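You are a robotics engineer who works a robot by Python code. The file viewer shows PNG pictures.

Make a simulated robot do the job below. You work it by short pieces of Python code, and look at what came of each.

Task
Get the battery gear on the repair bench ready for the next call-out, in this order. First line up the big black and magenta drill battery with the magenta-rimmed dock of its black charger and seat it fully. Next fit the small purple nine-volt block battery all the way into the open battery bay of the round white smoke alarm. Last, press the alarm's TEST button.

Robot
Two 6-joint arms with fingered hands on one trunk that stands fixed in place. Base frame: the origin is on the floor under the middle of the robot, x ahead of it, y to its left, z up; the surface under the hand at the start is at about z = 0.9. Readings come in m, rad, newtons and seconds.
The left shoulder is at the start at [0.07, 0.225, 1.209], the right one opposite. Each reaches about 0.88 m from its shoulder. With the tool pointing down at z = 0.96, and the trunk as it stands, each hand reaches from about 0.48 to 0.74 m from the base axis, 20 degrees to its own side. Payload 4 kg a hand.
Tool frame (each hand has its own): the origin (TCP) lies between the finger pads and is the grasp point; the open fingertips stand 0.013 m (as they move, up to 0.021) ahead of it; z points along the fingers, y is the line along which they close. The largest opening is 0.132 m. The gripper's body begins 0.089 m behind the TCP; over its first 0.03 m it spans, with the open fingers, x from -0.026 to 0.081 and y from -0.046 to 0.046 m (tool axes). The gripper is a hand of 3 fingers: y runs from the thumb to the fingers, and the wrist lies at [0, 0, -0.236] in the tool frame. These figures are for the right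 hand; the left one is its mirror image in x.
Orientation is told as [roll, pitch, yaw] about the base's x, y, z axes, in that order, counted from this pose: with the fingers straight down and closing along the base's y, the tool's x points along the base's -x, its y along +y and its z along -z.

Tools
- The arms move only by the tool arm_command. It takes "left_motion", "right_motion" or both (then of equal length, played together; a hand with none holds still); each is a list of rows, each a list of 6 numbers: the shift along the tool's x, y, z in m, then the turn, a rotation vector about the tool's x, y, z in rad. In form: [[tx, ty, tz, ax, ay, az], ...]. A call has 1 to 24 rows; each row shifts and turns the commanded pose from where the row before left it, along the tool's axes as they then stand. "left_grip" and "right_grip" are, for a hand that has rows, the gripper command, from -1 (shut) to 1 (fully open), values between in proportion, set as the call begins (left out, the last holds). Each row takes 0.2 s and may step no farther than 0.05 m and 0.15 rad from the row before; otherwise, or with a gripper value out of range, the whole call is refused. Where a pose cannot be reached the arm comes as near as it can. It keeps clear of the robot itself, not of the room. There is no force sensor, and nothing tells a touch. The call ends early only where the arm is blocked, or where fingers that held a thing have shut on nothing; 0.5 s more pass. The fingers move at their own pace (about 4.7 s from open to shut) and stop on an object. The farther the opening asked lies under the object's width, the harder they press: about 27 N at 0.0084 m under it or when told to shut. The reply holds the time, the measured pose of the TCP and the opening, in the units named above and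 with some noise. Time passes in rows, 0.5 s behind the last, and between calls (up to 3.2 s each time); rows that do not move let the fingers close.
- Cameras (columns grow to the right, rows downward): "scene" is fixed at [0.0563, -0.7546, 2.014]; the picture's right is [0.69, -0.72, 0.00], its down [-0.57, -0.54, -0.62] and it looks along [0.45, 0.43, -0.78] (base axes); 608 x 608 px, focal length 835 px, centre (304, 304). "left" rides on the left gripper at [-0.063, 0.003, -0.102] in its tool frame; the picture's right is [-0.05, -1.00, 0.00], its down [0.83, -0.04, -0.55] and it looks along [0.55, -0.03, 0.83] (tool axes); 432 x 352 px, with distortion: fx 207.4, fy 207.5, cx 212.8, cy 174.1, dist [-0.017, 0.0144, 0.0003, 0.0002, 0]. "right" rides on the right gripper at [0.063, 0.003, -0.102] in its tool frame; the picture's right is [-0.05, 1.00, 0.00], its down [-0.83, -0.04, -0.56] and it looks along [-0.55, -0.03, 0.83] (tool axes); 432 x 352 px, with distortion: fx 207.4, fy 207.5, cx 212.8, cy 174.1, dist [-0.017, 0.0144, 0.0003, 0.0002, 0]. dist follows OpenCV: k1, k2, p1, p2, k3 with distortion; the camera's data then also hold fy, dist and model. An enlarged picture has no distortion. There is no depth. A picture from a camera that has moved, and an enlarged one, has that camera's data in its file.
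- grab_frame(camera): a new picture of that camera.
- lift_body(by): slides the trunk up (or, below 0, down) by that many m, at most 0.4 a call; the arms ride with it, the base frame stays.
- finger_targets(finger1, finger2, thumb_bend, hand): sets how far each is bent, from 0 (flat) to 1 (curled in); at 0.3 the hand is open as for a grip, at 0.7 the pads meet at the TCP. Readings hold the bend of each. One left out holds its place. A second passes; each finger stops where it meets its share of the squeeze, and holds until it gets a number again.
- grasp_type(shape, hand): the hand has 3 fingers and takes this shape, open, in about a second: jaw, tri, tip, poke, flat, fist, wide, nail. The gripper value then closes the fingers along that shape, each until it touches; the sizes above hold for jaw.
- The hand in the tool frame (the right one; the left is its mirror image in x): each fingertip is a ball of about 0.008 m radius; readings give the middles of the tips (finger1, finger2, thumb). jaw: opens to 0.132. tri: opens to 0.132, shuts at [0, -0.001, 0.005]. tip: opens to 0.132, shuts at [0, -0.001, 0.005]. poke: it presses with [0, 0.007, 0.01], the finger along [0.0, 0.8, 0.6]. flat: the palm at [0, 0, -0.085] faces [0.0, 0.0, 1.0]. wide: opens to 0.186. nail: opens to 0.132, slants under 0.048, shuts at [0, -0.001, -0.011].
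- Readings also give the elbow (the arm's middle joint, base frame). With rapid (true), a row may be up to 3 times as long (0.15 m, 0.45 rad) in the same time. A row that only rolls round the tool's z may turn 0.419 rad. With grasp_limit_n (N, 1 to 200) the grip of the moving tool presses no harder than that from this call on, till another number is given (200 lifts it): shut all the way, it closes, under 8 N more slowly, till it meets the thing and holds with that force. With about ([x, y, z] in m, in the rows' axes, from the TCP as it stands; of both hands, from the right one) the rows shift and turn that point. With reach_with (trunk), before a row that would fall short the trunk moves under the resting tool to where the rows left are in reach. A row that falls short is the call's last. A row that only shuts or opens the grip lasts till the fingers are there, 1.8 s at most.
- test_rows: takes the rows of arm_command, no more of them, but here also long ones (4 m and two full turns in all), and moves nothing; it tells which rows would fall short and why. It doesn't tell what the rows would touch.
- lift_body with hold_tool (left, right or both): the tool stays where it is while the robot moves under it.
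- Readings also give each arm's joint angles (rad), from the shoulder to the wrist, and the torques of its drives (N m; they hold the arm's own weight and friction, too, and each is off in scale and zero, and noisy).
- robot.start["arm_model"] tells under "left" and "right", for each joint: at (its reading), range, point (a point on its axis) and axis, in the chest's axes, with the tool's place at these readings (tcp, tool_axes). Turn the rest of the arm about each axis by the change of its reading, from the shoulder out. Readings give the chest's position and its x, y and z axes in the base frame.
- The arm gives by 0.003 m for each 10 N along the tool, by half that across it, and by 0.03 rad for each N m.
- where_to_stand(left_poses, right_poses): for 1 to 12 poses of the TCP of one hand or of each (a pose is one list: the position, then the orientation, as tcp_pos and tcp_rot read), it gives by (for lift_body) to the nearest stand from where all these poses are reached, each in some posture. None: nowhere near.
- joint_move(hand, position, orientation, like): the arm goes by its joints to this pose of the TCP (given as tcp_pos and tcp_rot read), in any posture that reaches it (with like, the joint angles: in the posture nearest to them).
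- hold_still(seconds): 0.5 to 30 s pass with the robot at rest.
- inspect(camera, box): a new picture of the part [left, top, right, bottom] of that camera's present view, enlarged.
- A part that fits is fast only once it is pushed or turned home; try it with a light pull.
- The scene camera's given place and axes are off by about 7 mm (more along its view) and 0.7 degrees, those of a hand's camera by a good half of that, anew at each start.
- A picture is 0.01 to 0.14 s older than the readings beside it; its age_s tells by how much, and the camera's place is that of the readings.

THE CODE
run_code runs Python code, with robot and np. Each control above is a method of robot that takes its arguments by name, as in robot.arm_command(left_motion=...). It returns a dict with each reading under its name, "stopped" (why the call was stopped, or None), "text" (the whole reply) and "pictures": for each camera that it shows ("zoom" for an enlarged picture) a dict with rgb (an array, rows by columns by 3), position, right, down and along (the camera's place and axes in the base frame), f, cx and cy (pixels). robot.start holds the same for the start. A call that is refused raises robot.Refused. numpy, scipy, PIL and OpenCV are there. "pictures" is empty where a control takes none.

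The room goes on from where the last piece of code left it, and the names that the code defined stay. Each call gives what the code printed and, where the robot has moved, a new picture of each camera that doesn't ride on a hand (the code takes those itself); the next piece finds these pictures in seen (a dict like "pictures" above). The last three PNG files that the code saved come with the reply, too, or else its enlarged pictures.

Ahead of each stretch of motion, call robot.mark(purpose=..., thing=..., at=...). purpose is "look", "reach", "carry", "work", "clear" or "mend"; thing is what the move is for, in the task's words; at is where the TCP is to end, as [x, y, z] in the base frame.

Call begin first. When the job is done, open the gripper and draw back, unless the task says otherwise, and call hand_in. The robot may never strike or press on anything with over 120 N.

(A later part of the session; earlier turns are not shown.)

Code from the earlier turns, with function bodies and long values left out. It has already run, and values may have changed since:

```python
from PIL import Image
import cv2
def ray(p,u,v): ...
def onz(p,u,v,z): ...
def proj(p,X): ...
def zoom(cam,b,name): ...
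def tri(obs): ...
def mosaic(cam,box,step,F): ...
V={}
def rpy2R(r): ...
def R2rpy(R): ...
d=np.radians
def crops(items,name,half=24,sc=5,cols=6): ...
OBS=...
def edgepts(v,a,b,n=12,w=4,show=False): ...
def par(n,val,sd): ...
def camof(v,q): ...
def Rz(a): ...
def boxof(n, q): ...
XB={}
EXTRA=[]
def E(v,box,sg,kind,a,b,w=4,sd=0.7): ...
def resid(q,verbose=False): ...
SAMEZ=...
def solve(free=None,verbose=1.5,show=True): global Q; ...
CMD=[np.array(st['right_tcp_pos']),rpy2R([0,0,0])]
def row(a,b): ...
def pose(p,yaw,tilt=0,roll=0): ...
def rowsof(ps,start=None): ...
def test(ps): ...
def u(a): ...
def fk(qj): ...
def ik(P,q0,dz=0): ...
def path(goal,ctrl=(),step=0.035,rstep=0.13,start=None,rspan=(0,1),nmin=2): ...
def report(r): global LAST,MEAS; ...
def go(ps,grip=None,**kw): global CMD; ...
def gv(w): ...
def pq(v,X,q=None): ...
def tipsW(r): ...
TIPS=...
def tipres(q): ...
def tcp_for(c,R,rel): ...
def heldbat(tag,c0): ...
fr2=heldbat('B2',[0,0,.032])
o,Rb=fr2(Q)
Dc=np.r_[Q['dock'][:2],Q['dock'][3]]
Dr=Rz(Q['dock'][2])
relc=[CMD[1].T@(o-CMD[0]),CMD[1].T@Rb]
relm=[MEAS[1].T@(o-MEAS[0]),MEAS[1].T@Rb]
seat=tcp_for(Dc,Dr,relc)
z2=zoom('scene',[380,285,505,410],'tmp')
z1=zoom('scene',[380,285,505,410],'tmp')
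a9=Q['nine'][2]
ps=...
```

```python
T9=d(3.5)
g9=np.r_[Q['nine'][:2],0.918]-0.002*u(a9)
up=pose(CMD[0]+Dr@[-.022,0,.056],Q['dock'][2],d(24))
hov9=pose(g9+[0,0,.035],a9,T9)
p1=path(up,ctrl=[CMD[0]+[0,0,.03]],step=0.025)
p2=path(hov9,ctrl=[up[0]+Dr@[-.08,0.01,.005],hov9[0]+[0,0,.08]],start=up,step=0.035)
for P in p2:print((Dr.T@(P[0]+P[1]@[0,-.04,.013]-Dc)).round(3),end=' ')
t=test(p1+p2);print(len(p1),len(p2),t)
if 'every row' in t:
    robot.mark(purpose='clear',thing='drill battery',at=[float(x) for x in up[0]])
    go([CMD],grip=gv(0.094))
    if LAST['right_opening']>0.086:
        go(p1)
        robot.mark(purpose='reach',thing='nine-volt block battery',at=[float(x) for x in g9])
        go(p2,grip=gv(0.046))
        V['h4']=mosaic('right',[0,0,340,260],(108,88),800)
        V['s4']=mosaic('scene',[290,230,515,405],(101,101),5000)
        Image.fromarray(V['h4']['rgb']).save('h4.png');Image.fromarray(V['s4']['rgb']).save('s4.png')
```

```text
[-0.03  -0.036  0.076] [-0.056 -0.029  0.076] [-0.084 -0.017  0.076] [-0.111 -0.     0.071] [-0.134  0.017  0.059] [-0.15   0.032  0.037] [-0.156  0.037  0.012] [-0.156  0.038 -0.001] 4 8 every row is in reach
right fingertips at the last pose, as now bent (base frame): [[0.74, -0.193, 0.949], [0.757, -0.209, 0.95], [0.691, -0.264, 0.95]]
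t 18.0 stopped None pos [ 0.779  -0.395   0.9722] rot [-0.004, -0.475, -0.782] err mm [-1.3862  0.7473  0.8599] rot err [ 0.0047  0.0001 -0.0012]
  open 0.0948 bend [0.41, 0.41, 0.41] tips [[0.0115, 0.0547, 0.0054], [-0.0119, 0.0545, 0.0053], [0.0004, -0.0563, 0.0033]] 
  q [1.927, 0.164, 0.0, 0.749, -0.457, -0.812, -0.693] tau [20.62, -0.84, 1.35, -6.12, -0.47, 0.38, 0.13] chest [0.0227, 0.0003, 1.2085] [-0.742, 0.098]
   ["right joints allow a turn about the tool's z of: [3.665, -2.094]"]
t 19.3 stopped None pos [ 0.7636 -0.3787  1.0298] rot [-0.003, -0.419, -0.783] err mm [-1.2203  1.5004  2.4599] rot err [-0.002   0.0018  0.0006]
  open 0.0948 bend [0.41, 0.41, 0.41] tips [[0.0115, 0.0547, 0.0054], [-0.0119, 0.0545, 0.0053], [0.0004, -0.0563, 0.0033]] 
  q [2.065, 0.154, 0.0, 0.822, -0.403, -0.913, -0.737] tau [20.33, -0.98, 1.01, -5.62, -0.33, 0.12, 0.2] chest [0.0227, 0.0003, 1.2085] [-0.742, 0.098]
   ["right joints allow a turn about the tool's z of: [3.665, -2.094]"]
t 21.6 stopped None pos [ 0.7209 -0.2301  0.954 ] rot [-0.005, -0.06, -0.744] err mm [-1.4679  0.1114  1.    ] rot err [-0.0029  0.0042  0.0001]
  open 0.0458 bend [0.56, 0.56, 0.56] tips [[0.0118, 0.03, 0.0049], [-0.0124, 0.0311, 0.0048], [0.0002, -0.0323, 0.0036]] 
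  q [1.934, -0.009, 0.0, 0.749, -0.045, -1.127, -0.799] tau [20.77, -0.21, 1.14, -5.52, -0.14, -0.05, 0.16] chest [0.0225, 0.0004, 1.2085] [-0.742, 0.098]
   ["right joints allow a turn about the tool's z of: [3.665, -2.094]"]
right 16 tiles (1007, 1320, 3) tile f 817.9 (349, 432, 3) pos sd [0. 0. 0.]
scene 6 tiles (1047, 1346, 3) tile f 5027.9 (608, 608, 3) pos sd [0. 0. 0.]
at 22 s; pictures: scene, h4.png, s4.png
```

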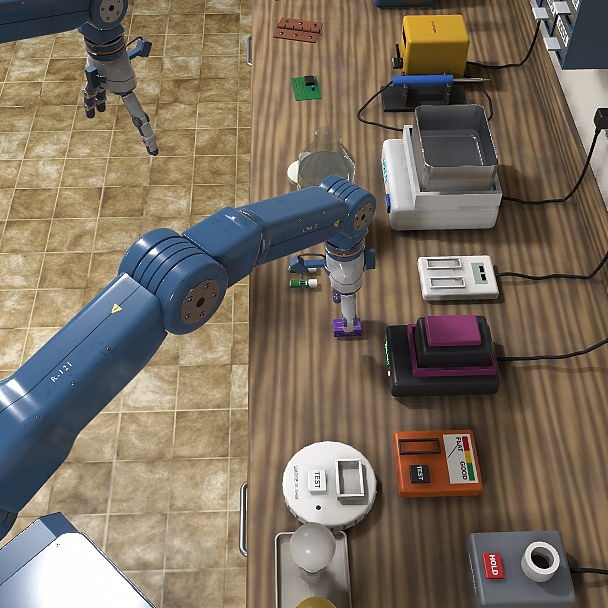

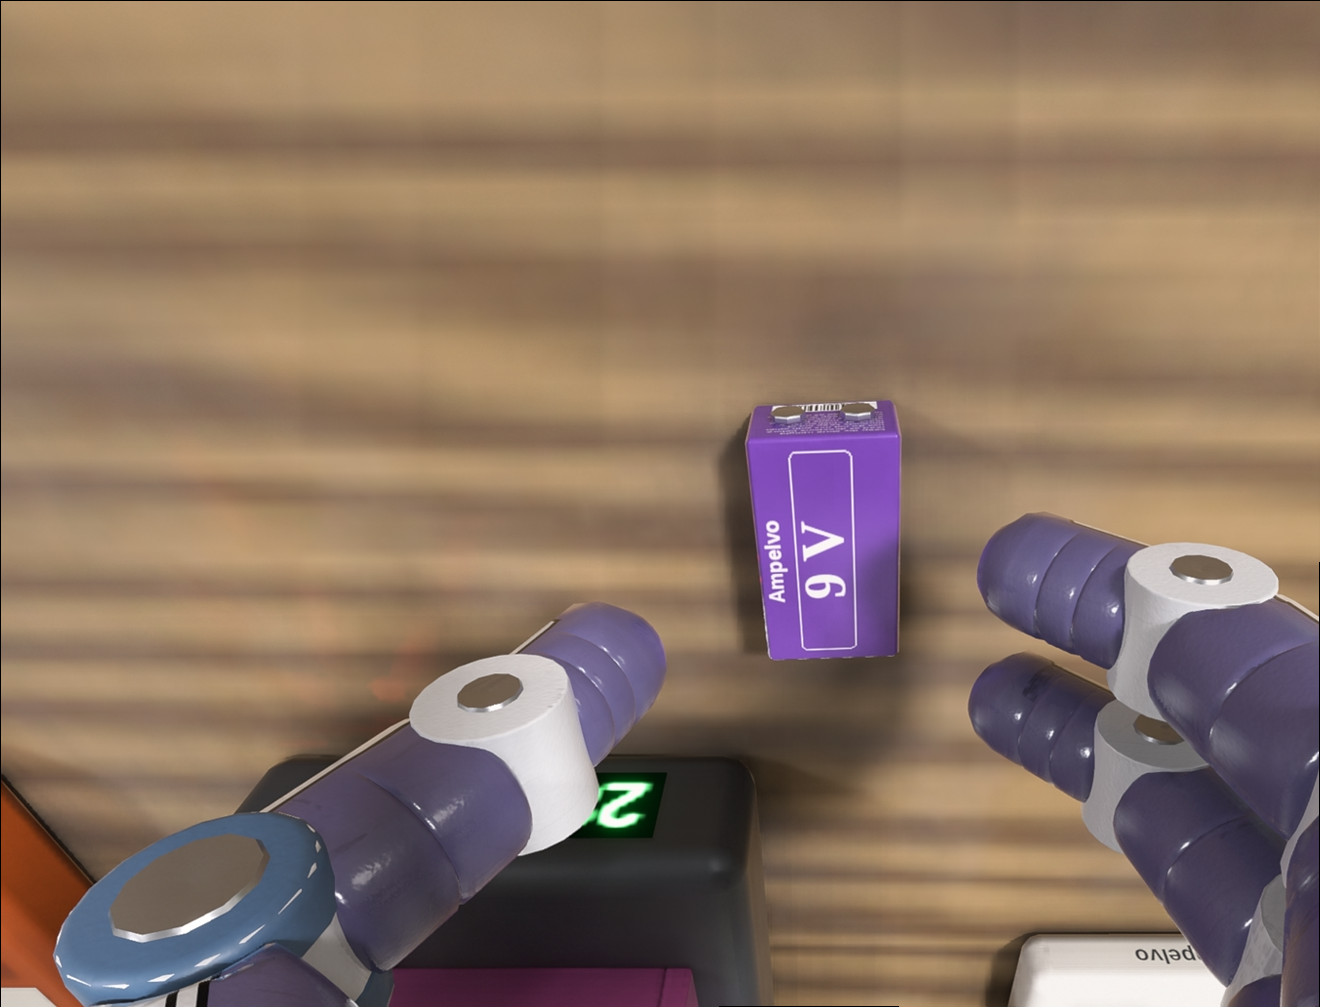

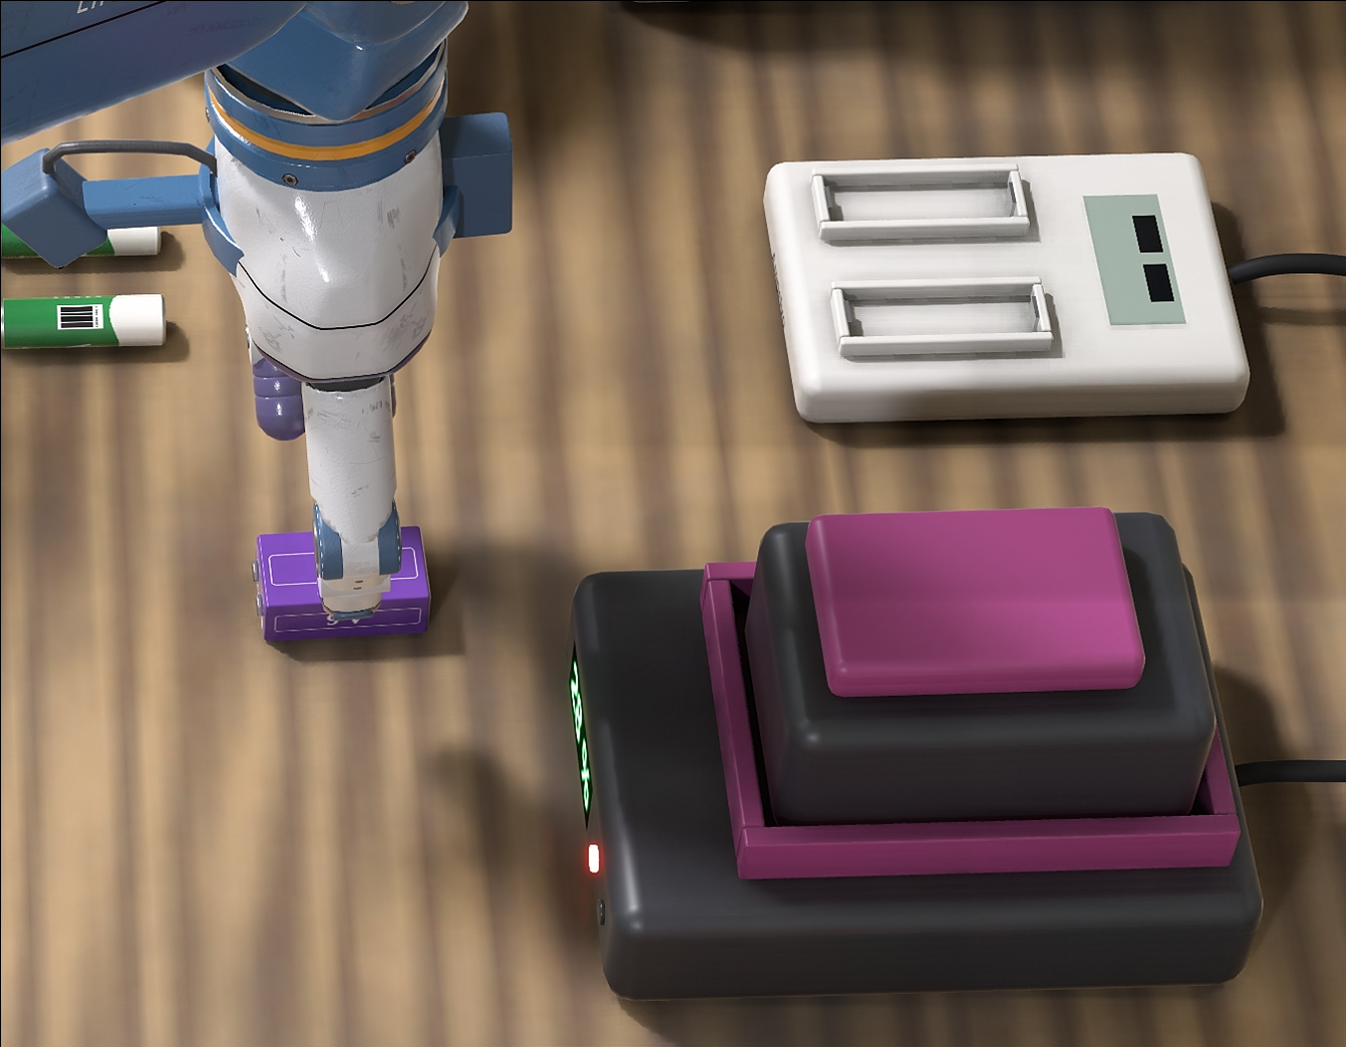

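```python
E('h4','nine',(0,1,1),'s',(901,450),(899,640));E('h4','nine',(1,0,1),'s',(778,659),(890,656));E('h4','nine',(-1,0,-1),'s',(765,406),(885,401),sd=1.2);E('h4','nine',(0,-1,1),'s',(748,455),(767,645))
for k,uv in dict(n1=(747,442),n2=(901,434),n3=(899,656),n4=(768,660)).items():OBS[k]['h4']=uv
T4=tipsW(LAST);TIPS+=[('h4',T4[0],[(977,570),(990,538),(987,605)]),('h4',T4[1],[(968,705),(980,675),(976,733)]),('h4',T4[2],[(666,660),(652,623),(625,607)])]
fr4=heldbat('B4',[0,0,0])
E('s4','B4',(1,0,1),'s',(1174,540),(1208,695));E('s4','B4',(-1,1,0),'s',(756,580),(748,625));E('s4','B4',(0,1,1),'s',(1122,513),(1148,513))
E('s4','B4c',(0,1,1),'s',(830,514),(1095,508));E('s4','B4c',(0,-1,-1),'s',(850,696),(1120,689));E('s4','B4c',(1,0,1),'s',(1117,530),(1142,645));E('s4','B4c',(-1,0,-1),'s',(807,555),(828,680))
solve(verbose=2)
```

```text
hand [ 0.0008 -0.0042  0.0074 -0.0042  0.0008 -0.0043] +- [0.0003 0.0004 0.0004 0.001  0.0015 0.0014]
scene [-0.0016  0.0003 -0.0026  0.0061  0.0073  0.0051] +- [0.002  0.0014 0.002  0.001  0.0016 0.0013]
tz [0.9002] +- [0.0005]
bat [ 0.6472 -0.2827 -0.9355] +- [0.0003 0.0003 0.0017]
batS [0.055  0.0368 0.05   0.0082] +- [0.0001 0.0001 0.0002 0.0003]
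cap [-0.0051  0.04    0.026   0.0141  0.0041] +- [0.0001 0.0001 0.0001 0.0002 0.0002]
dock [ 0.7794 -0.3978 -0.7854  0.9408] +- [0.0004 0.0004 0.0018 0.0005]
dockS [0.058  0.04   0.0059 0.0153 0.0008] +- [0.0001 0.0001 0.0001 0.0002 0.0002]
nine [ 0.7236 -0.2318 -0.7454] +- [0.0003 0.0003 0.0026]
nineS [0.0227 0.0129 0.0169 0.001 ] +- [0.0001 0.0001 0.0002 0.0003]
e_h0 [ 0.0001 -0.0003 -0.0003 -0.0005 -0.0003  0.0016] +- [0.0002 0.0003 0.0003 0.0008 0.0008 0.0009]
bay [ 0.5081 -0.423  -0.7844  0.9219] +- [0.0005 0.0005 0.0031 0.0006]
bayS [0.0152 0.0262 0.0036 0.0122 0.0007] +- [0.0001 0.0001 0.0002 0.0004 0.0002]
e_h1 [-0.0001  0.0002  0.0002  0.0004  0.0002 -0.0005] +- [0.0002 0.0002 0.0002 0.0008 0.0008 0.0008]
tipr [0.0086] +- [0.0003]
B2 [-0.0008  0.      0.0328  0.0042  0.0045 -0.0077] +- [0.0001 0.0001 0.0002 0.0023 0.0019 0.0017]
e_h2 [ 0.0001  0.0004 -0.0001 -0.0004  0.0001 -0.0007] +- [0.0003 0.0003 0.0003 0.001  0.0009 0.001 ]
B4 [ 0.0011  0.0009 -0.0023  0.0006  0.0014  0.0053] +- [0.0004 0.0014 0.0017 0.0052 0.0032 0.0026]
e_h3 [-0.  0. -0. -0.  0. -0.] +- [0.0003 0.0003 0.0003 0.001  0.001  0.001 ]
e_h4 [-0.0001 -0.0004  0.0003  0.0003  0.0001 -0.0003] +- [0.0002 0.0003 0.0003 0.001  0.0009 0.001 ]
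cost 92.08017875158217 568
n4 h4 [2.1162 0.0363]
th2 h0 [-0.7096 -3.9977]
h1 bat [-1.  1.  0.] s [ 2.255  -0.6804]
h1 bat [-1. -1.  0.] s [1.7853 2.0532]
h2 dock:-y [ 0. -1.  1.] s [ 3.3419 -1.7577]
at 22 s; pictures: none, as the robot has not moved
```

```python
a9=Q['nine'][2]
g9=np.r_[Q['nine'][:2],0.9177]-0.0015*u(a9)+0.001*u(a9+np.pi/2)
G=pose(g9,a9,d(3),0.035)
err=MEAS[0]-CMD[0]
Gc=[G[0]-0.5*err,G[1]]
ps=path(Gc,step=0.014)
robot.mark(purpose='reach',thing='nine-volt block battery',at=[float(x) for x in g9])
go(ps,grip=gv(0.038))
print('off target',(MEAS[0]-g9)*1e3,'tips',tipsW(LAST))
tz=tipsW(LAST)[:,2]
if tz.max()<0.9152 and tz.min()>0.9108:
    go([CMD],grip=-1,grasp_limit_n=12)
    print(tipsW(LAST))
z=zoom('right',[130,90,300,225],'tmp');Image.fromarray(z['rgb']).resize((864,698),Image.LANCZOS).save('z.png')
```

```text
t 22.8 stopped None pos [ 0.7217 -0.2299  0.9181] rot [0.032, -0.049, -0.748] err mm [-2.2285  0.1604  0.9   ] rot err [ 0.0001  0.0045 -0.0028]
  open 0.0376 bend [0.58, 0.59, 0.59] tips [[0.0118, 0.0265, 0.0051], [-0.0122, 0.0267, 0.0045], [-0.0001, -0.029, 0.0039]] 
  q [1.876, 0.003, 0.0, 0.75, -0.012, -1.051, -0.822] tau [21.27, 0.62, 1.42, -5.02, -0.12, 0.11, 0.15] chest [0.0227, 0.0002, 1.2086] [-0.742, 0.098]
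   ["right joints allow a turn about the tool's z of: [3.84, -2.094]"]
off target [-1.4945  0.1046  0.4   ] tips [[ 0.7313 -0.2025  0.9133]
 [ 0.749  -0.2186  0.9151]
 [ 0.7023 -0.2513  0.9133]]
t 24.0 stopped None pos [ 0.7219 -0.2299  0.9184] rot [0.032, -0.049, -0.748] err mm [-2.0285  0.1604  1.2   ] rot err [ 0.0001  0.0045 -0.0028]
  open 0.0217 bend [0.64, 0.64, 0.63] tips [[0.0125, 0.0183, 0.005], [-0.0118, 0.0185, 0.0042], [0.0006, -0.0201, 0.0042]] 
  q [1.878, 0.003, 0.0, 0.75, -0.012, -1.051, -0.822] tau [21.44, -0.4, 1.23, -5.53, -0.26, 0.08, 0.09] chest [0.0227, 0.0004, 1.2085] [-0.742, 0.098]
   ["right joints allow a turn about the tool's z of: [3.84, -2.094]"]
[[ 0.7255 -0.208   0.9134]
 [ 0.7433 -0.2244  0.9154]
 [ 0.7081 -0.2443  0.9135]]
tmp (349, 432, 3) 524.8 210.4 216.9 [ 0.6729 -0.1827  1.0167]
at 24 s; pictures: scene, z.png
```

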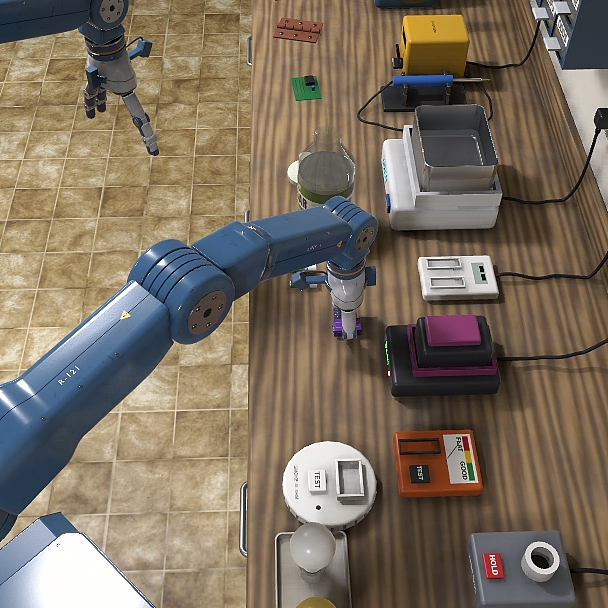

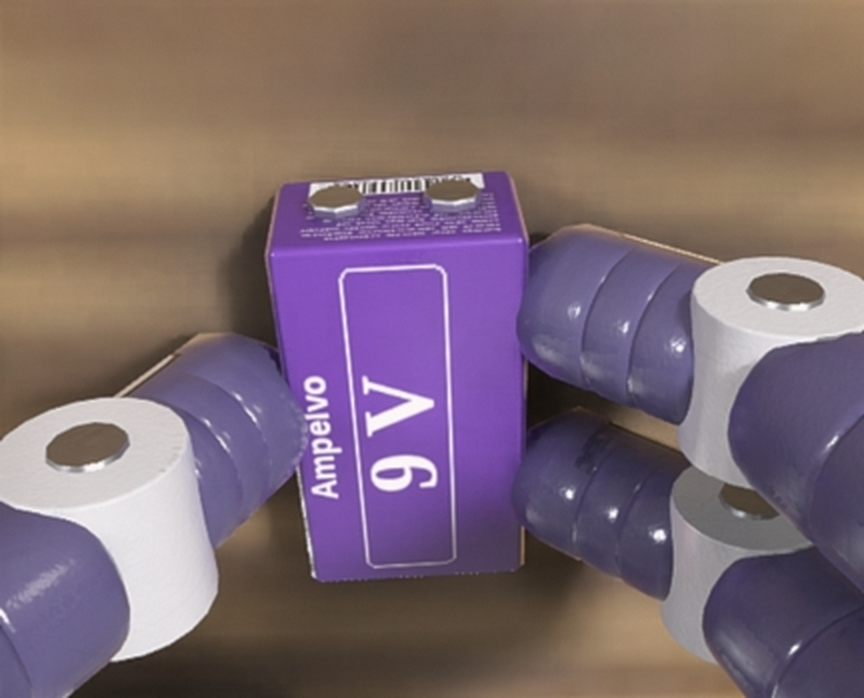

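```python
Nc=np.r_[Q['nine'][:2],Q['tz'][0]];Nr=Rz(Q['nine'][2])
rel9=[MEAS[1].T@(Nc-MEAS[0]),MEAS[1].T@Nr]
Yr=Rz(Q['bay'][2]-np.pi/2);Yc=np.r_[Q['bay'][:2],Q['bay'][3]]+Yr@[.001,0,0]
H9=tcp_for(Yc+[0,0,.023],Yr,rel9)
p0=[[CMD[0]+[0,0,z],CMD[1]] for z in(.004,.012)]
ps=p0+path(H9,ctrl=[p0[-1][0]+[0,0,.075],H9[0]+[0,0,.06]],start=p0[-1],step=0.035,rstep=0.14)
t=test(ps);print(len(ps),t)
if 'every row' in t:
    robot.mark(purpose='carry',thing='nine-volt block battery to the smoke alarm bay',at=[float(x) for x in tcp_for(Yc+[0,0,.007],Yr,rel9)[0]])
    go(ps)
    V['h5']=mosaic('right',[60,50,320,250],(72,58),1200)
    V['s5']=mosaic('scene',[275,425,385,535],(101,101),5000)
    Image.fromarray(V['h5']['rgb']).save('h5.png');Image.fromarray(V['s5']['rgb']).save('s5.png')
```

```text
16 every row is in reach
right fingertips at the last pose, as now bent (base frame): [[0.529, -0.427, 0.958], [0.512, -0.444, 0.959], [0.493, -0.409, 0.958]]
t 27.6 stopped None pos [ 0.5083 -0.424   0.963 ] rot [0.032, -0.048, -2.363] err mm [-0.978  -1.8892 -0.1768] rot err [ 0.0007 -0.0007 -0.0052]
  open 0.0216 bend [0.64, 0.64, 0.63] tips [[0.0125, 0.0183, 0.005], [-0.0118, 0.0185, 0.0042], [0.0006, -0.0201, 0.0042]] 
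  q [2.557, 0.677, 0.0, 1.749, -0.846, -0.853, 0.99] tau [14.0, -8.39, 0.87, -3.37, -0.31, -0.09, 0.11] chest [0.0229, 0.0003, 1.2085] [-0.742, 0.098]
   ["right joints allow a turn about the tool's z of: [2.094, -3.84]"]
right 16 tiles (1164, 1512, 3) tile f 1235.2 (349, 432, 3) pos sd [0. 0. 0.]
scene 4 tiles (658, 658, 3) tile f 5027.9 (608, 608, 3) pos sd [0. 0. 0.]
at 28 s; pictures: scene, h5.png, s5.png
```

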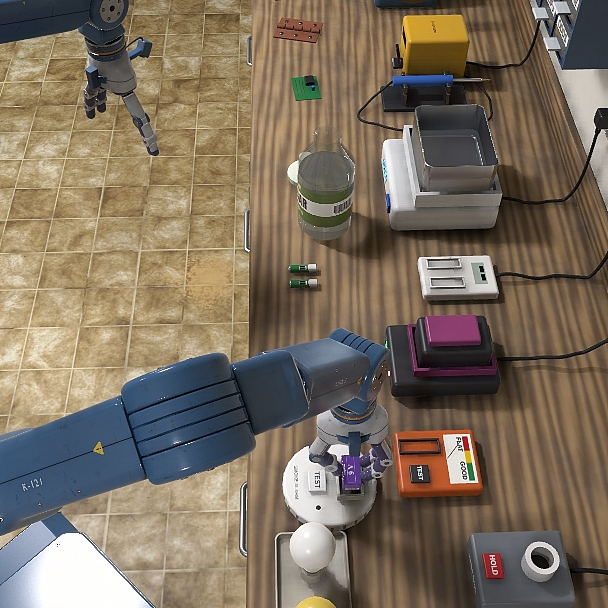

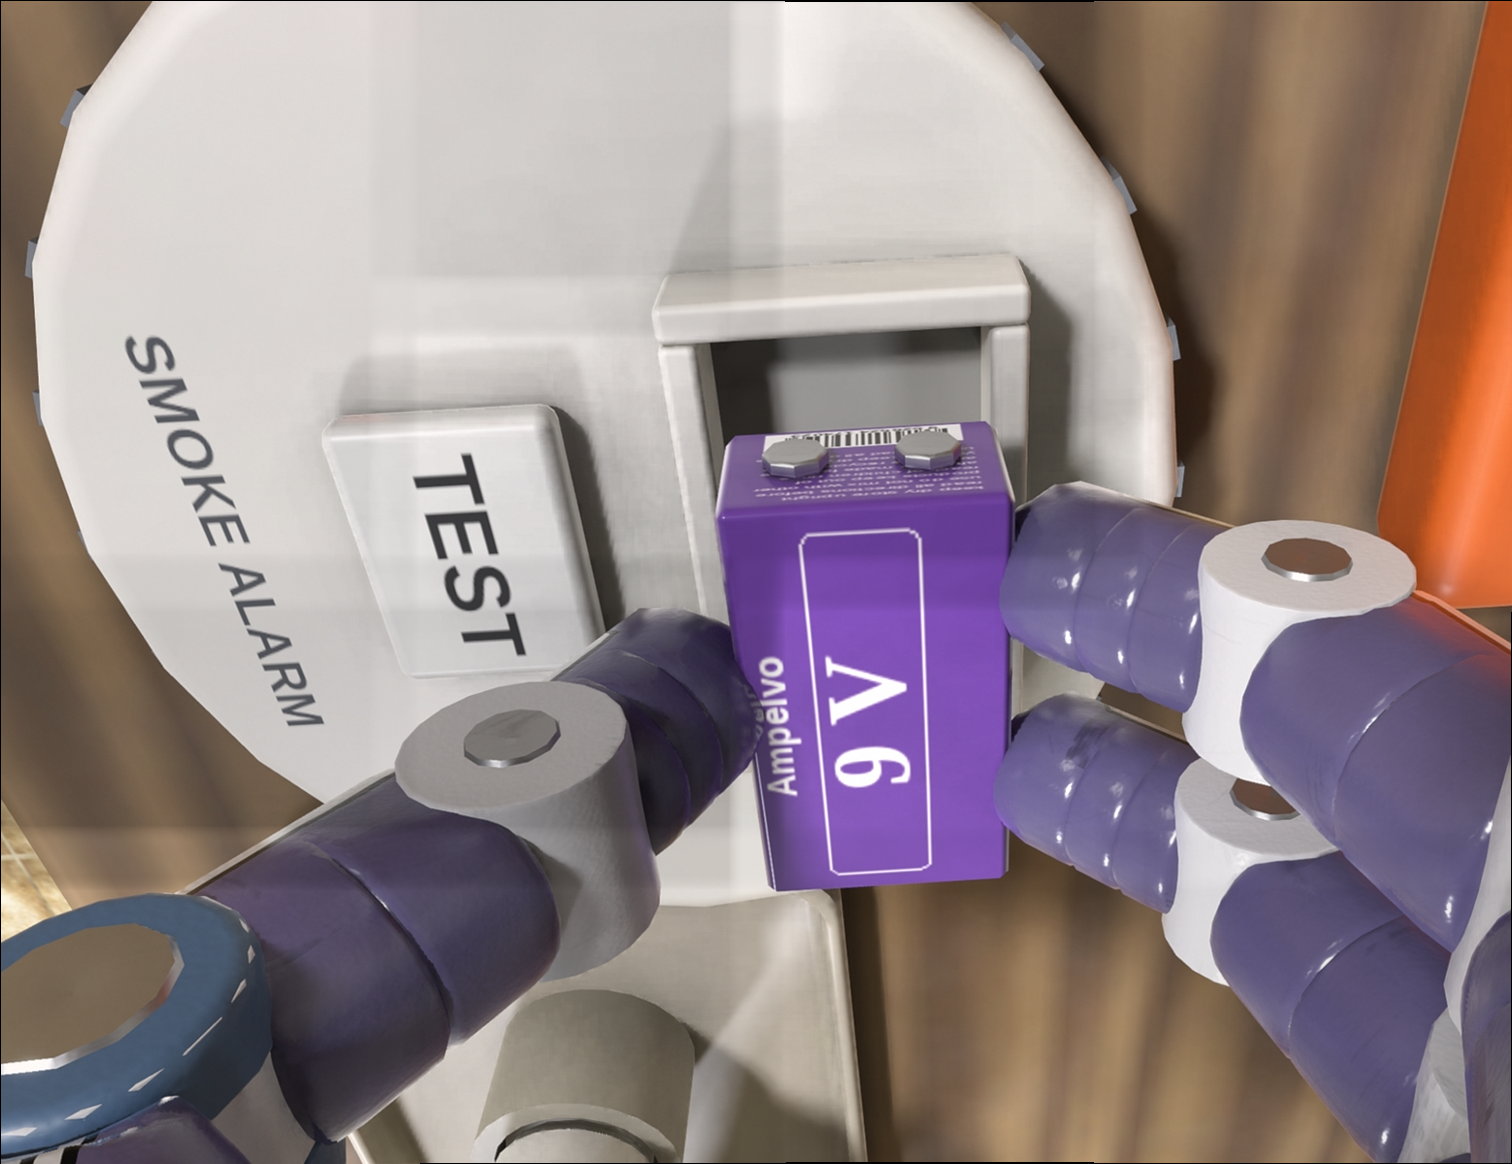

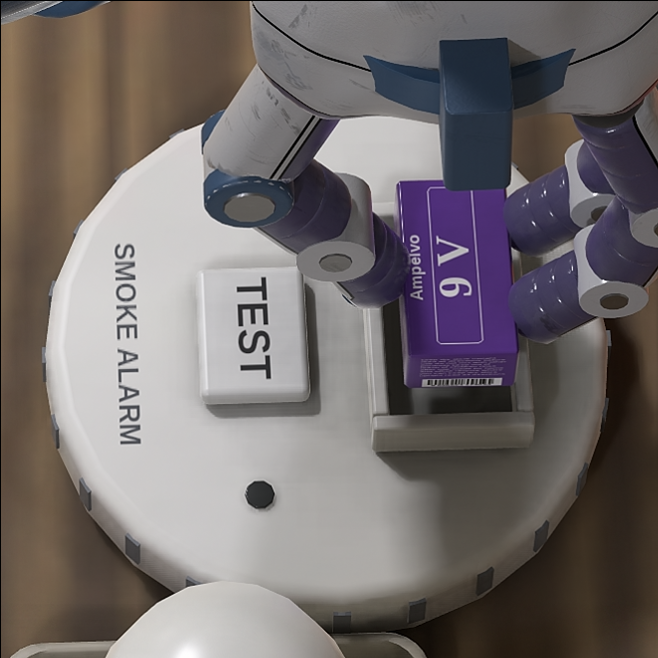

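```python
def held9(tag,c0):
    par(tag,np.r_[c0,0,0,0],[.02]*3+[.05]*3)
    def fr(q):
        R=Rz(q['bay'][2]-np.pi/2);return np.r_[q['bay'][:2],q['bay'][3]]+R@q[tag][:3],R@cv2.Rodrigues(np.array(q[tag][3:]))[0]
    def b(q):
        o,R=fr(q);L,W,H,r=q['nineS'];return o+R@[0,0,H/2],R,np.array([L,W,H/2]),r
    XB[tag]=b;return fr
fr5=held9('N5',[0,0,.023])
E('h5','N5',(-1,0,-1),'s',(740,436),(975,422));E('h5','N5',(1,0,1),'s',(785,890),(995,878));E('h5','N5',(0,1,1),'s',(1008,845),(1008,870),w=3,sd=1.5);E('h5','N5',(0,-1,1),'s',(717,530),(729,615),w=3,sd=1.5);E('h5','N5',(0,-1,1),'s',(753,775),(768,878),w=3,sd=1.5);E('h5','N5',(-1,1,0),'s',(996,432),(1012,485),w=3,sd=1.5)
E('h5','bay:+y',(0,-1,1),'s',(730,341),(970,327));E('h5','bay:+x',(1,0,1),'s',(1030,335),(1027,490));E('h5','bay:-x',(1,0,-1),'f',(710,350),(722,435));E('h5','bay:+y',(0,1,-1),'f',(690,275),(1000,254),sd=1.5)
E('s5','N5',(-1,0,1),'s',(402,181),(438,180));E('s5','N5',(1,0,-1),'s',(410,388),(505,386));E('s5','N5',(1,0,1),'c',(415,356),(510,353),w=3);E('s5','N5',(0,-1,-1),'s',(401,310),(405,380),w=3,sd=1.2);E('s5','N5',(0,1,1),'s',(510,255),(512,283),w=3,sd=1.2);E('s5','N5',(1,1,0),'s',(517,358),(514,381),w=3);E('s5','N5',(-1,-1,0),'s',(397,186),(395,208),w=3)
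dx,dy=V['s0']['cx']-V['s5']['cx'],V['s0']['cy']-V['s5']['cy']
OBS['T1']={'h5':(470.5,453),'s0':(326,1445)};OBS['T2']={'h5':(526,655),'s0':(331,1546)};OBS['T3']={'h5':(412,479),'s0':(294,1455)};OBS['T4']={'h5':(465,641.5),'s0':(299,1537)}
OBS['M1']={'h5':(324,724),'s0':(201,1612)};OBS['M2']={'h5':(291,726.5),'s0':(180.5,1612)}
SAMEZ+=[['T1','T2','T3','T4'],['M1','M2']];EXTRA.append(lambda q:(q['p_M1'][2]-q['bay'][3]-0.0002)/0.0003)
crops([(k,v,*uv) for k in('T1','T2','T3','T4','M1','M2') for v,uv in OBS[k].items()],'crops.png',cols=6)
solve(verbose=2)
for k in('T1','T2','T3','T4','M1','M2'):print(k,Q['p_'+k])
print('by TCP',Yr.T@(MEAS[0]+MEAS[1]@rel9[0]-np.r_[Q['bay'][:2],Q['bay'][3]]))
```

```text
hand [ 0.001  -0.0042  0.0073 -0.0041 -0.0003 -0.0045] +- [0.0003 0.0003 0.0004 0.001  0.0014 0.0012]
scene [-0.0031 -0.0008 -0.0029  0.0053  0.0084  0.0056] +- [0.0018 0.0012 0.0017 0.0009 0.0014 0.0012]
tz [0.9002] +- [0.0005]
bat [ 0.6471 -0.2826 -0.9362] +- [0.0002 0.0002 0.0016]
batS [0.055  0.0368 0.05   0.0082] +- [0.0001 0.0001 0.0002 0.0003]
cap [-0.0051  0.04    0.026   0.0141  0.0041] +- [0.0001 0.0001 0.0001 0.0002 0.0002]
dock [ 0.7792 -0.3978 -0.7861  0.9408] +- [0.0004 0.0004 0.0016 0.0005]
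dockS [0.058  0.04   0.0059 0.0153 0.0007] +- [0.0001 0.0001 0.0001 0.0002 0.0002]
nine [ 0.7236 -0.2317 -0.7457] +- [0.0003 0.0003 0.0025]
nineS [0.0229 0.0129 0.0168 0.001 ] +- [0.0001 0.0001 0.0002 0.0002]
e_h0 [ 0.0002 -0.0002 -0.0002 -0.0005 -0.      0.0023] +- [0.0002 0.0002 0.0003 0.0008 0.0008 0.0009]
bay [ 0.5077 -0.4229 -0.7859  0.922 ] +- [0.0003 0.0004 0.0025 0.0005]
bayS [0.0152 0.0262 0.0035 0.0123 0.0007] +- [0.0001 0.0001 0.0002 0.0003 0.0002]
e_h1 [-0.0001  0.0002  0.0001  0.0002  0.0003 -0.0005] +- [0.0002 0.0002 0.0002 0.0008 0.0007 0.0008]
tipr [0.0086] +- [0.0003]
B2 [-0.0008  0.      0.0328  0.0033  0.0045 -0.0079] +- [0.0001 0.0001 0.0002 0.0023 0.0018 0.0017]
e_h2 [-0.0001  0.0004 -0.0001 -0.0006 -0.0001 -0.0009] +- [0.0002 0.0002 0.0002 0.001  0.0009 0.001 ]
B4 [ 0.0011  0.0009 -0.0023 -0.0001  0.001   0.0051] +- [0.0004 0.0014 0.0017 0.0052 0.0032 0.0026]
e_h3 [-0.  0. -0.  0.  0.  0.] +- [0.0003 0.0003 0.0003 0.001  0.001  0.001 ]
e_h4 [-0.0001 -0.0004  0.0003  0.0003  0.0001 -0.0002] +- [0.0002 0.0002 0.0003 0.001  0.0009 0.001 ]
N5 [ 0.0018  0.0011  0.0223 -0.0038  0.033  -0.0051] +- [0.0001 0.0001 0.0003 0.0052 0.0074 0.003 ]
e_h5 [ 0.0001 -0.0001 -0.      0.0004 -0.0002 -0.0002] +- [0.0003 0.0003 0.0003 0.001  0.0009 0.0009]
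cost 119.335148760871 663
n4 h4 [ 2.1236 -0.0729]
th2 h0 [-0.6878 -3.8185]
h1 bat [-1.  1.  0.] s [ 2.1723 -0.6265]
h1 bat [-1. -1.  0.] s [2.0632 2.1953]
h2 dock:-y [ 0. -1.  1.] s [ 3.2875 -1.7928]
h5 N5 [ 0. -1.  1.] s [0.5501 2.2839]
s5 N5 [-1. -1.  0.] s [-0.4056 -4.4337]
T1 [ 0.4875 -0.3833  0.9281]
T2 [ 0.4686 -0.4022  0.9281]
T3 [ 0.4805 -0.38    0.9281]
T4 [ 0.4654 -0.3955  0.9281]
M1 [ 0.4373 -0.389   0.9221]
M2 [ 0.434  -0.3858  0.922 ]
by TCP [0.0028 0.001  0.0228]
at 28 s; pictures: crops.png
```

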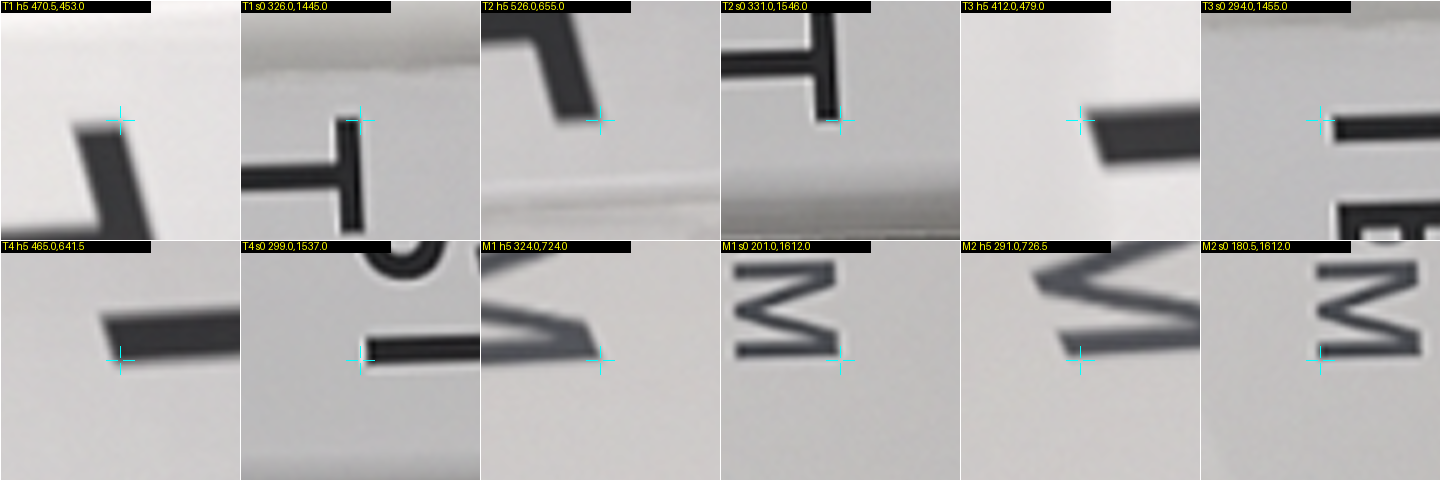

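```python
Yr=Rz(Q['bay'][2]-np.pi/2);Y0=np.r_[Q['bay'][:2],Q['bay'][3]]
o,Rn=fr5(Q);rel9m=[MEAS[1].T@(o-MEAS[0]),MEAS[1].T@Rn]
corr=Yr@[-.0008,-.0011,0];Rt=Rz(0.005)@CMD[1]
ps=[[CMD[0]+corr+[0,0,-z],Rt] for z in(.003,.008,.012,.015,.016)]
robot.mark(purpose='carry',thing='nine-volt block battery into the smoke alarm bay',at=[float(x) for x in ps[-1][0]])
go(ps)
print('9V by TCP',Yr.T@(MEAS[0]+MEAS[1]@rel9m[0]-Y0),tipsW(LAST))
z=zoom('right',[130,90,300,225],'tmp');z2=zoom('scene',[300,430,401,531],'tmp')
Image.fromarray(np.hstack([np.array(Image.fromarray(z['rgb']).resize((752,608),Image.LANCZOS)),z2['rgb']])).save('z.png')
```

```text
t 28.8 stopped None pos [ 0.5072 -0.4204  0.9487] rot [0.036, -0.045, -2.359] err mm [-1.8665  0.3672  1.5232] rot err [ 0.     -0.0057 -0.006 ]
  open 0.0216 bend [0.64, 0.64, 0.63] tips [[0.0125, 0.0183, 0.005], [-0.0118, 0.0185, 0.0042], [0.0006, -0.0201, 0.0042]] 
  q [2.52, 0.67, 0.0, 1.756, -0.852, -0.81, 1.0] tau [13.36, -7.38, 1.31, -2.88, -0.3, 0.03, 0.12] chest [0.0227, 0.0005, 1.2086] [-0.742, 0.098]
   ["right joints allow a turn about the tool's z of: [2.094, -3.84]"]
9V by TCP [-0.     -0.0022  0.008 ] [[ 0.5289 -0.4248  0.9438]
 [ 0.5119 -0.442   0.9457]
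 [ 0.4934 -0.406   0.9438]]
tmp (349, 432, 3) 524.8 210.4 216.9 [ 0.556  -0.3725  1.0483]
tmp (608, 608, 3) 5027.9 24.1 -758.5 [ 0.0563 -0.7546  2.014 ]
at 29 s; pictures: scene, z.png
```

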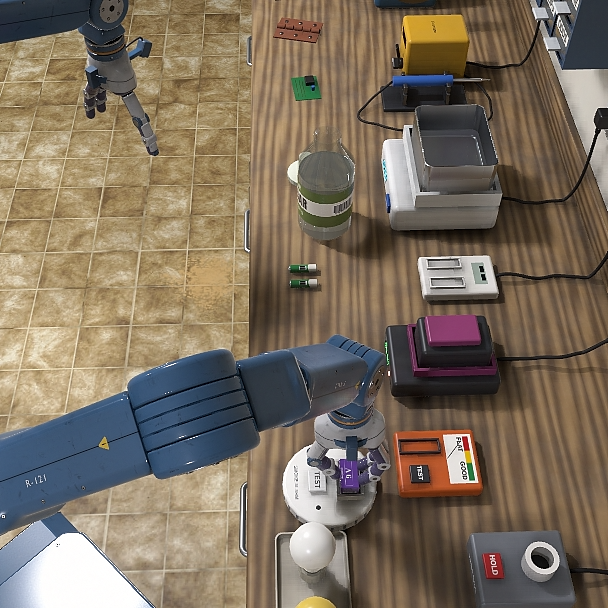

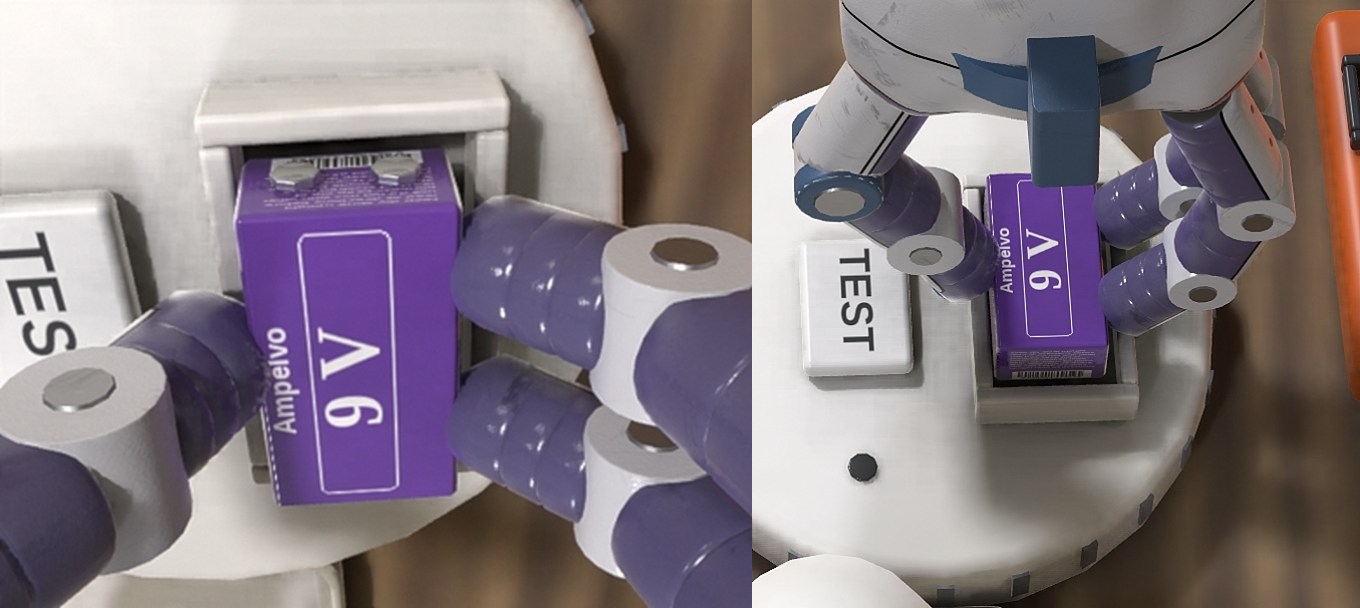

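```python
ps=[[CMD[0]+Yr@[.0005,.001,-.002],CMD[1]],[CMD[0]+Yr@[.0007,.0013,-.0035],CMD[1]]]
go(ps)
pos=Yr.T@(MEAS[0]+MEAS[1]@rel9m[0]-Y0);print('9V by TCP',pos)
if pos[2]<0.0085 and abs(pos[1])<0.0025:
    go([CMD],grip=gv(0.034))
z=zoom('right',[130,90,300,225],'tmp');z2=zoom('scene',[300,430,401,531],'tmp')
Image.fromarray(np.hstack([np.array(Image.fromarray(z['rgb']).resize((752,608),Image.LANCZOS)),z2['rgb']])).save('z.png')
```

```text
t 29.8 stopped None pos [ 0.5087 -0.4222  0.9481] rot [0.036, -0.044, -2.353] err mm [-0.7901 -0.0184  4.4232] rot err [ 0.0007 -0.0064 -0.    ]
  open 0.0217 bend [0.64, 0.64, 0.63] tips [[0.0125, 0.0183, 0.005], [-0.0118, 0.0185, 0.0042], [0.0006, -0.0201, 0.0042]] 
  q [2.513, 0.672, 0.0, 1.747, -0.846, -0.808, 0.988] tau [10.83, -7.25, 0.95, -2.68, -0.41, 0.16, 0.2] chest [0.0216, 0.0007, 1.2091] [-0.742, 0.098]
   ["right joints allow a turn about the tool's z of: [2.094, -3.84]"]
9V by TCP [0.0002 0.0002 0.0074]
t 31.1 stopped None pos [ 0.507  -0.4223  0.9442] rot [0.031, -0.047, -2.353] err mm [-2.4901 -0.1184  0.5232] rot err [ 0.0021 -0.0007 -0.0002]
  open 0.0359 bend [0.58, 0.59, 0.6] tips [[0.0124, 0.0274, 0.0055], [-0.0118, 0.026, 0.0053], [-0.0009, -0.0264, 0.0034]] 
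  q [2.508, 0.67, 0.0, 1.744, -0.845, -0.81, 0.984] tau [12.81, -7.91, 0.95, -4.09, -0.17, -0.01, -0.05] chest [0.0232, 0.0003, 1.2092] [-0.742, 0.098]
   ["right joints allow a turn about the tool's z of: [2.094, -3.84]"]
tmp (349, 432, 3) 524.8 210.4 216.9 [ 0.5557 -0.3751  1.044 ]
tmp (608, 608, 3) 5027.9 24.1 -758.5 [ 0.0563 -0.7546  2.014 ]
at 31 s; pictures: scene, z.png
```

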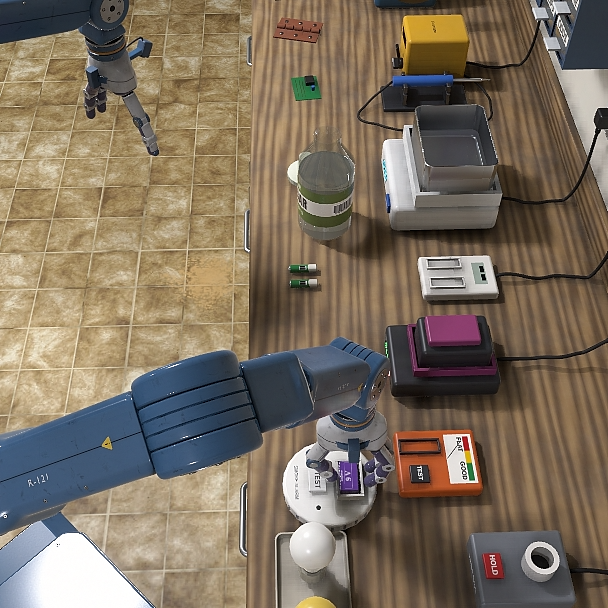

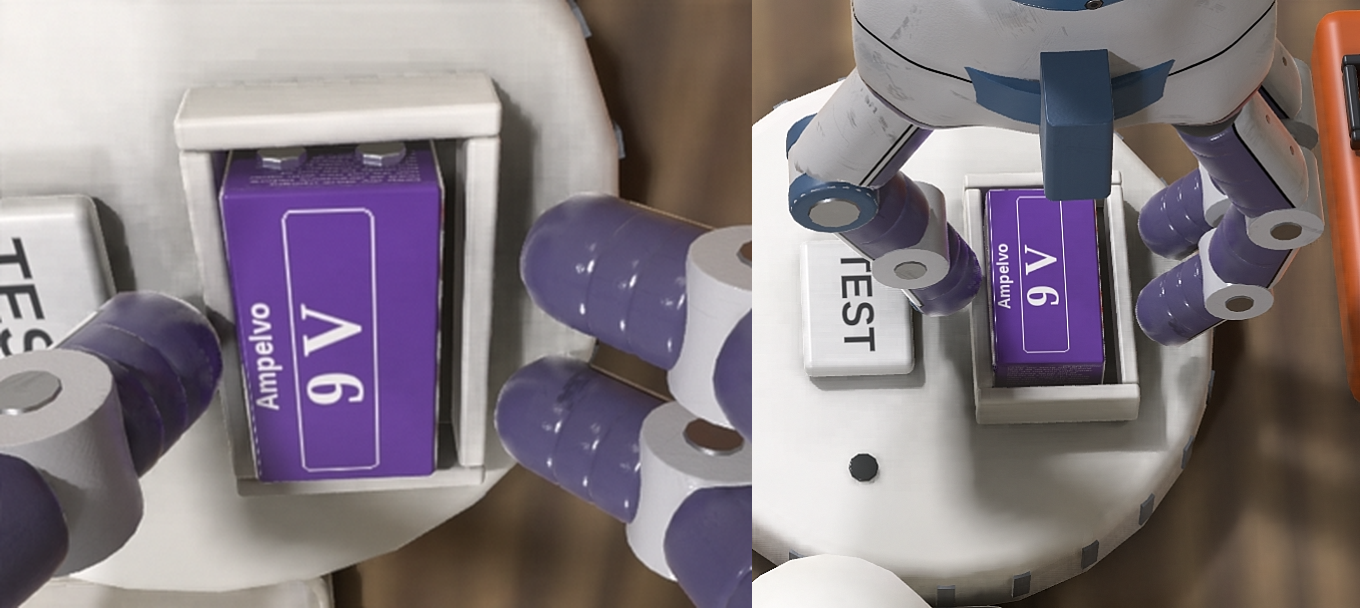

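```python
V['h6']=mosaic('right',[60,50,320,250],(72,58),1200)
V['s6']=mosaic('scene',[275,425,385,535],(101,101),5000)
Image.fromarray(V['h6']['rgb']).save('h6.png');Image.fromarray(V['s6']['rgb']).save('s6.png')
```

```text
right 16 tiles (1164, 1512, 3) tile f 1235.2 (349, 432, 3) pos sd [0. 0. 0.]
scene 4 tiles (658, 658, 3) tile f 5027.9 (608, 608, 3) pos sd [0. 0. 0.]
at 31 s; pictures: h6.png, s6.png
```

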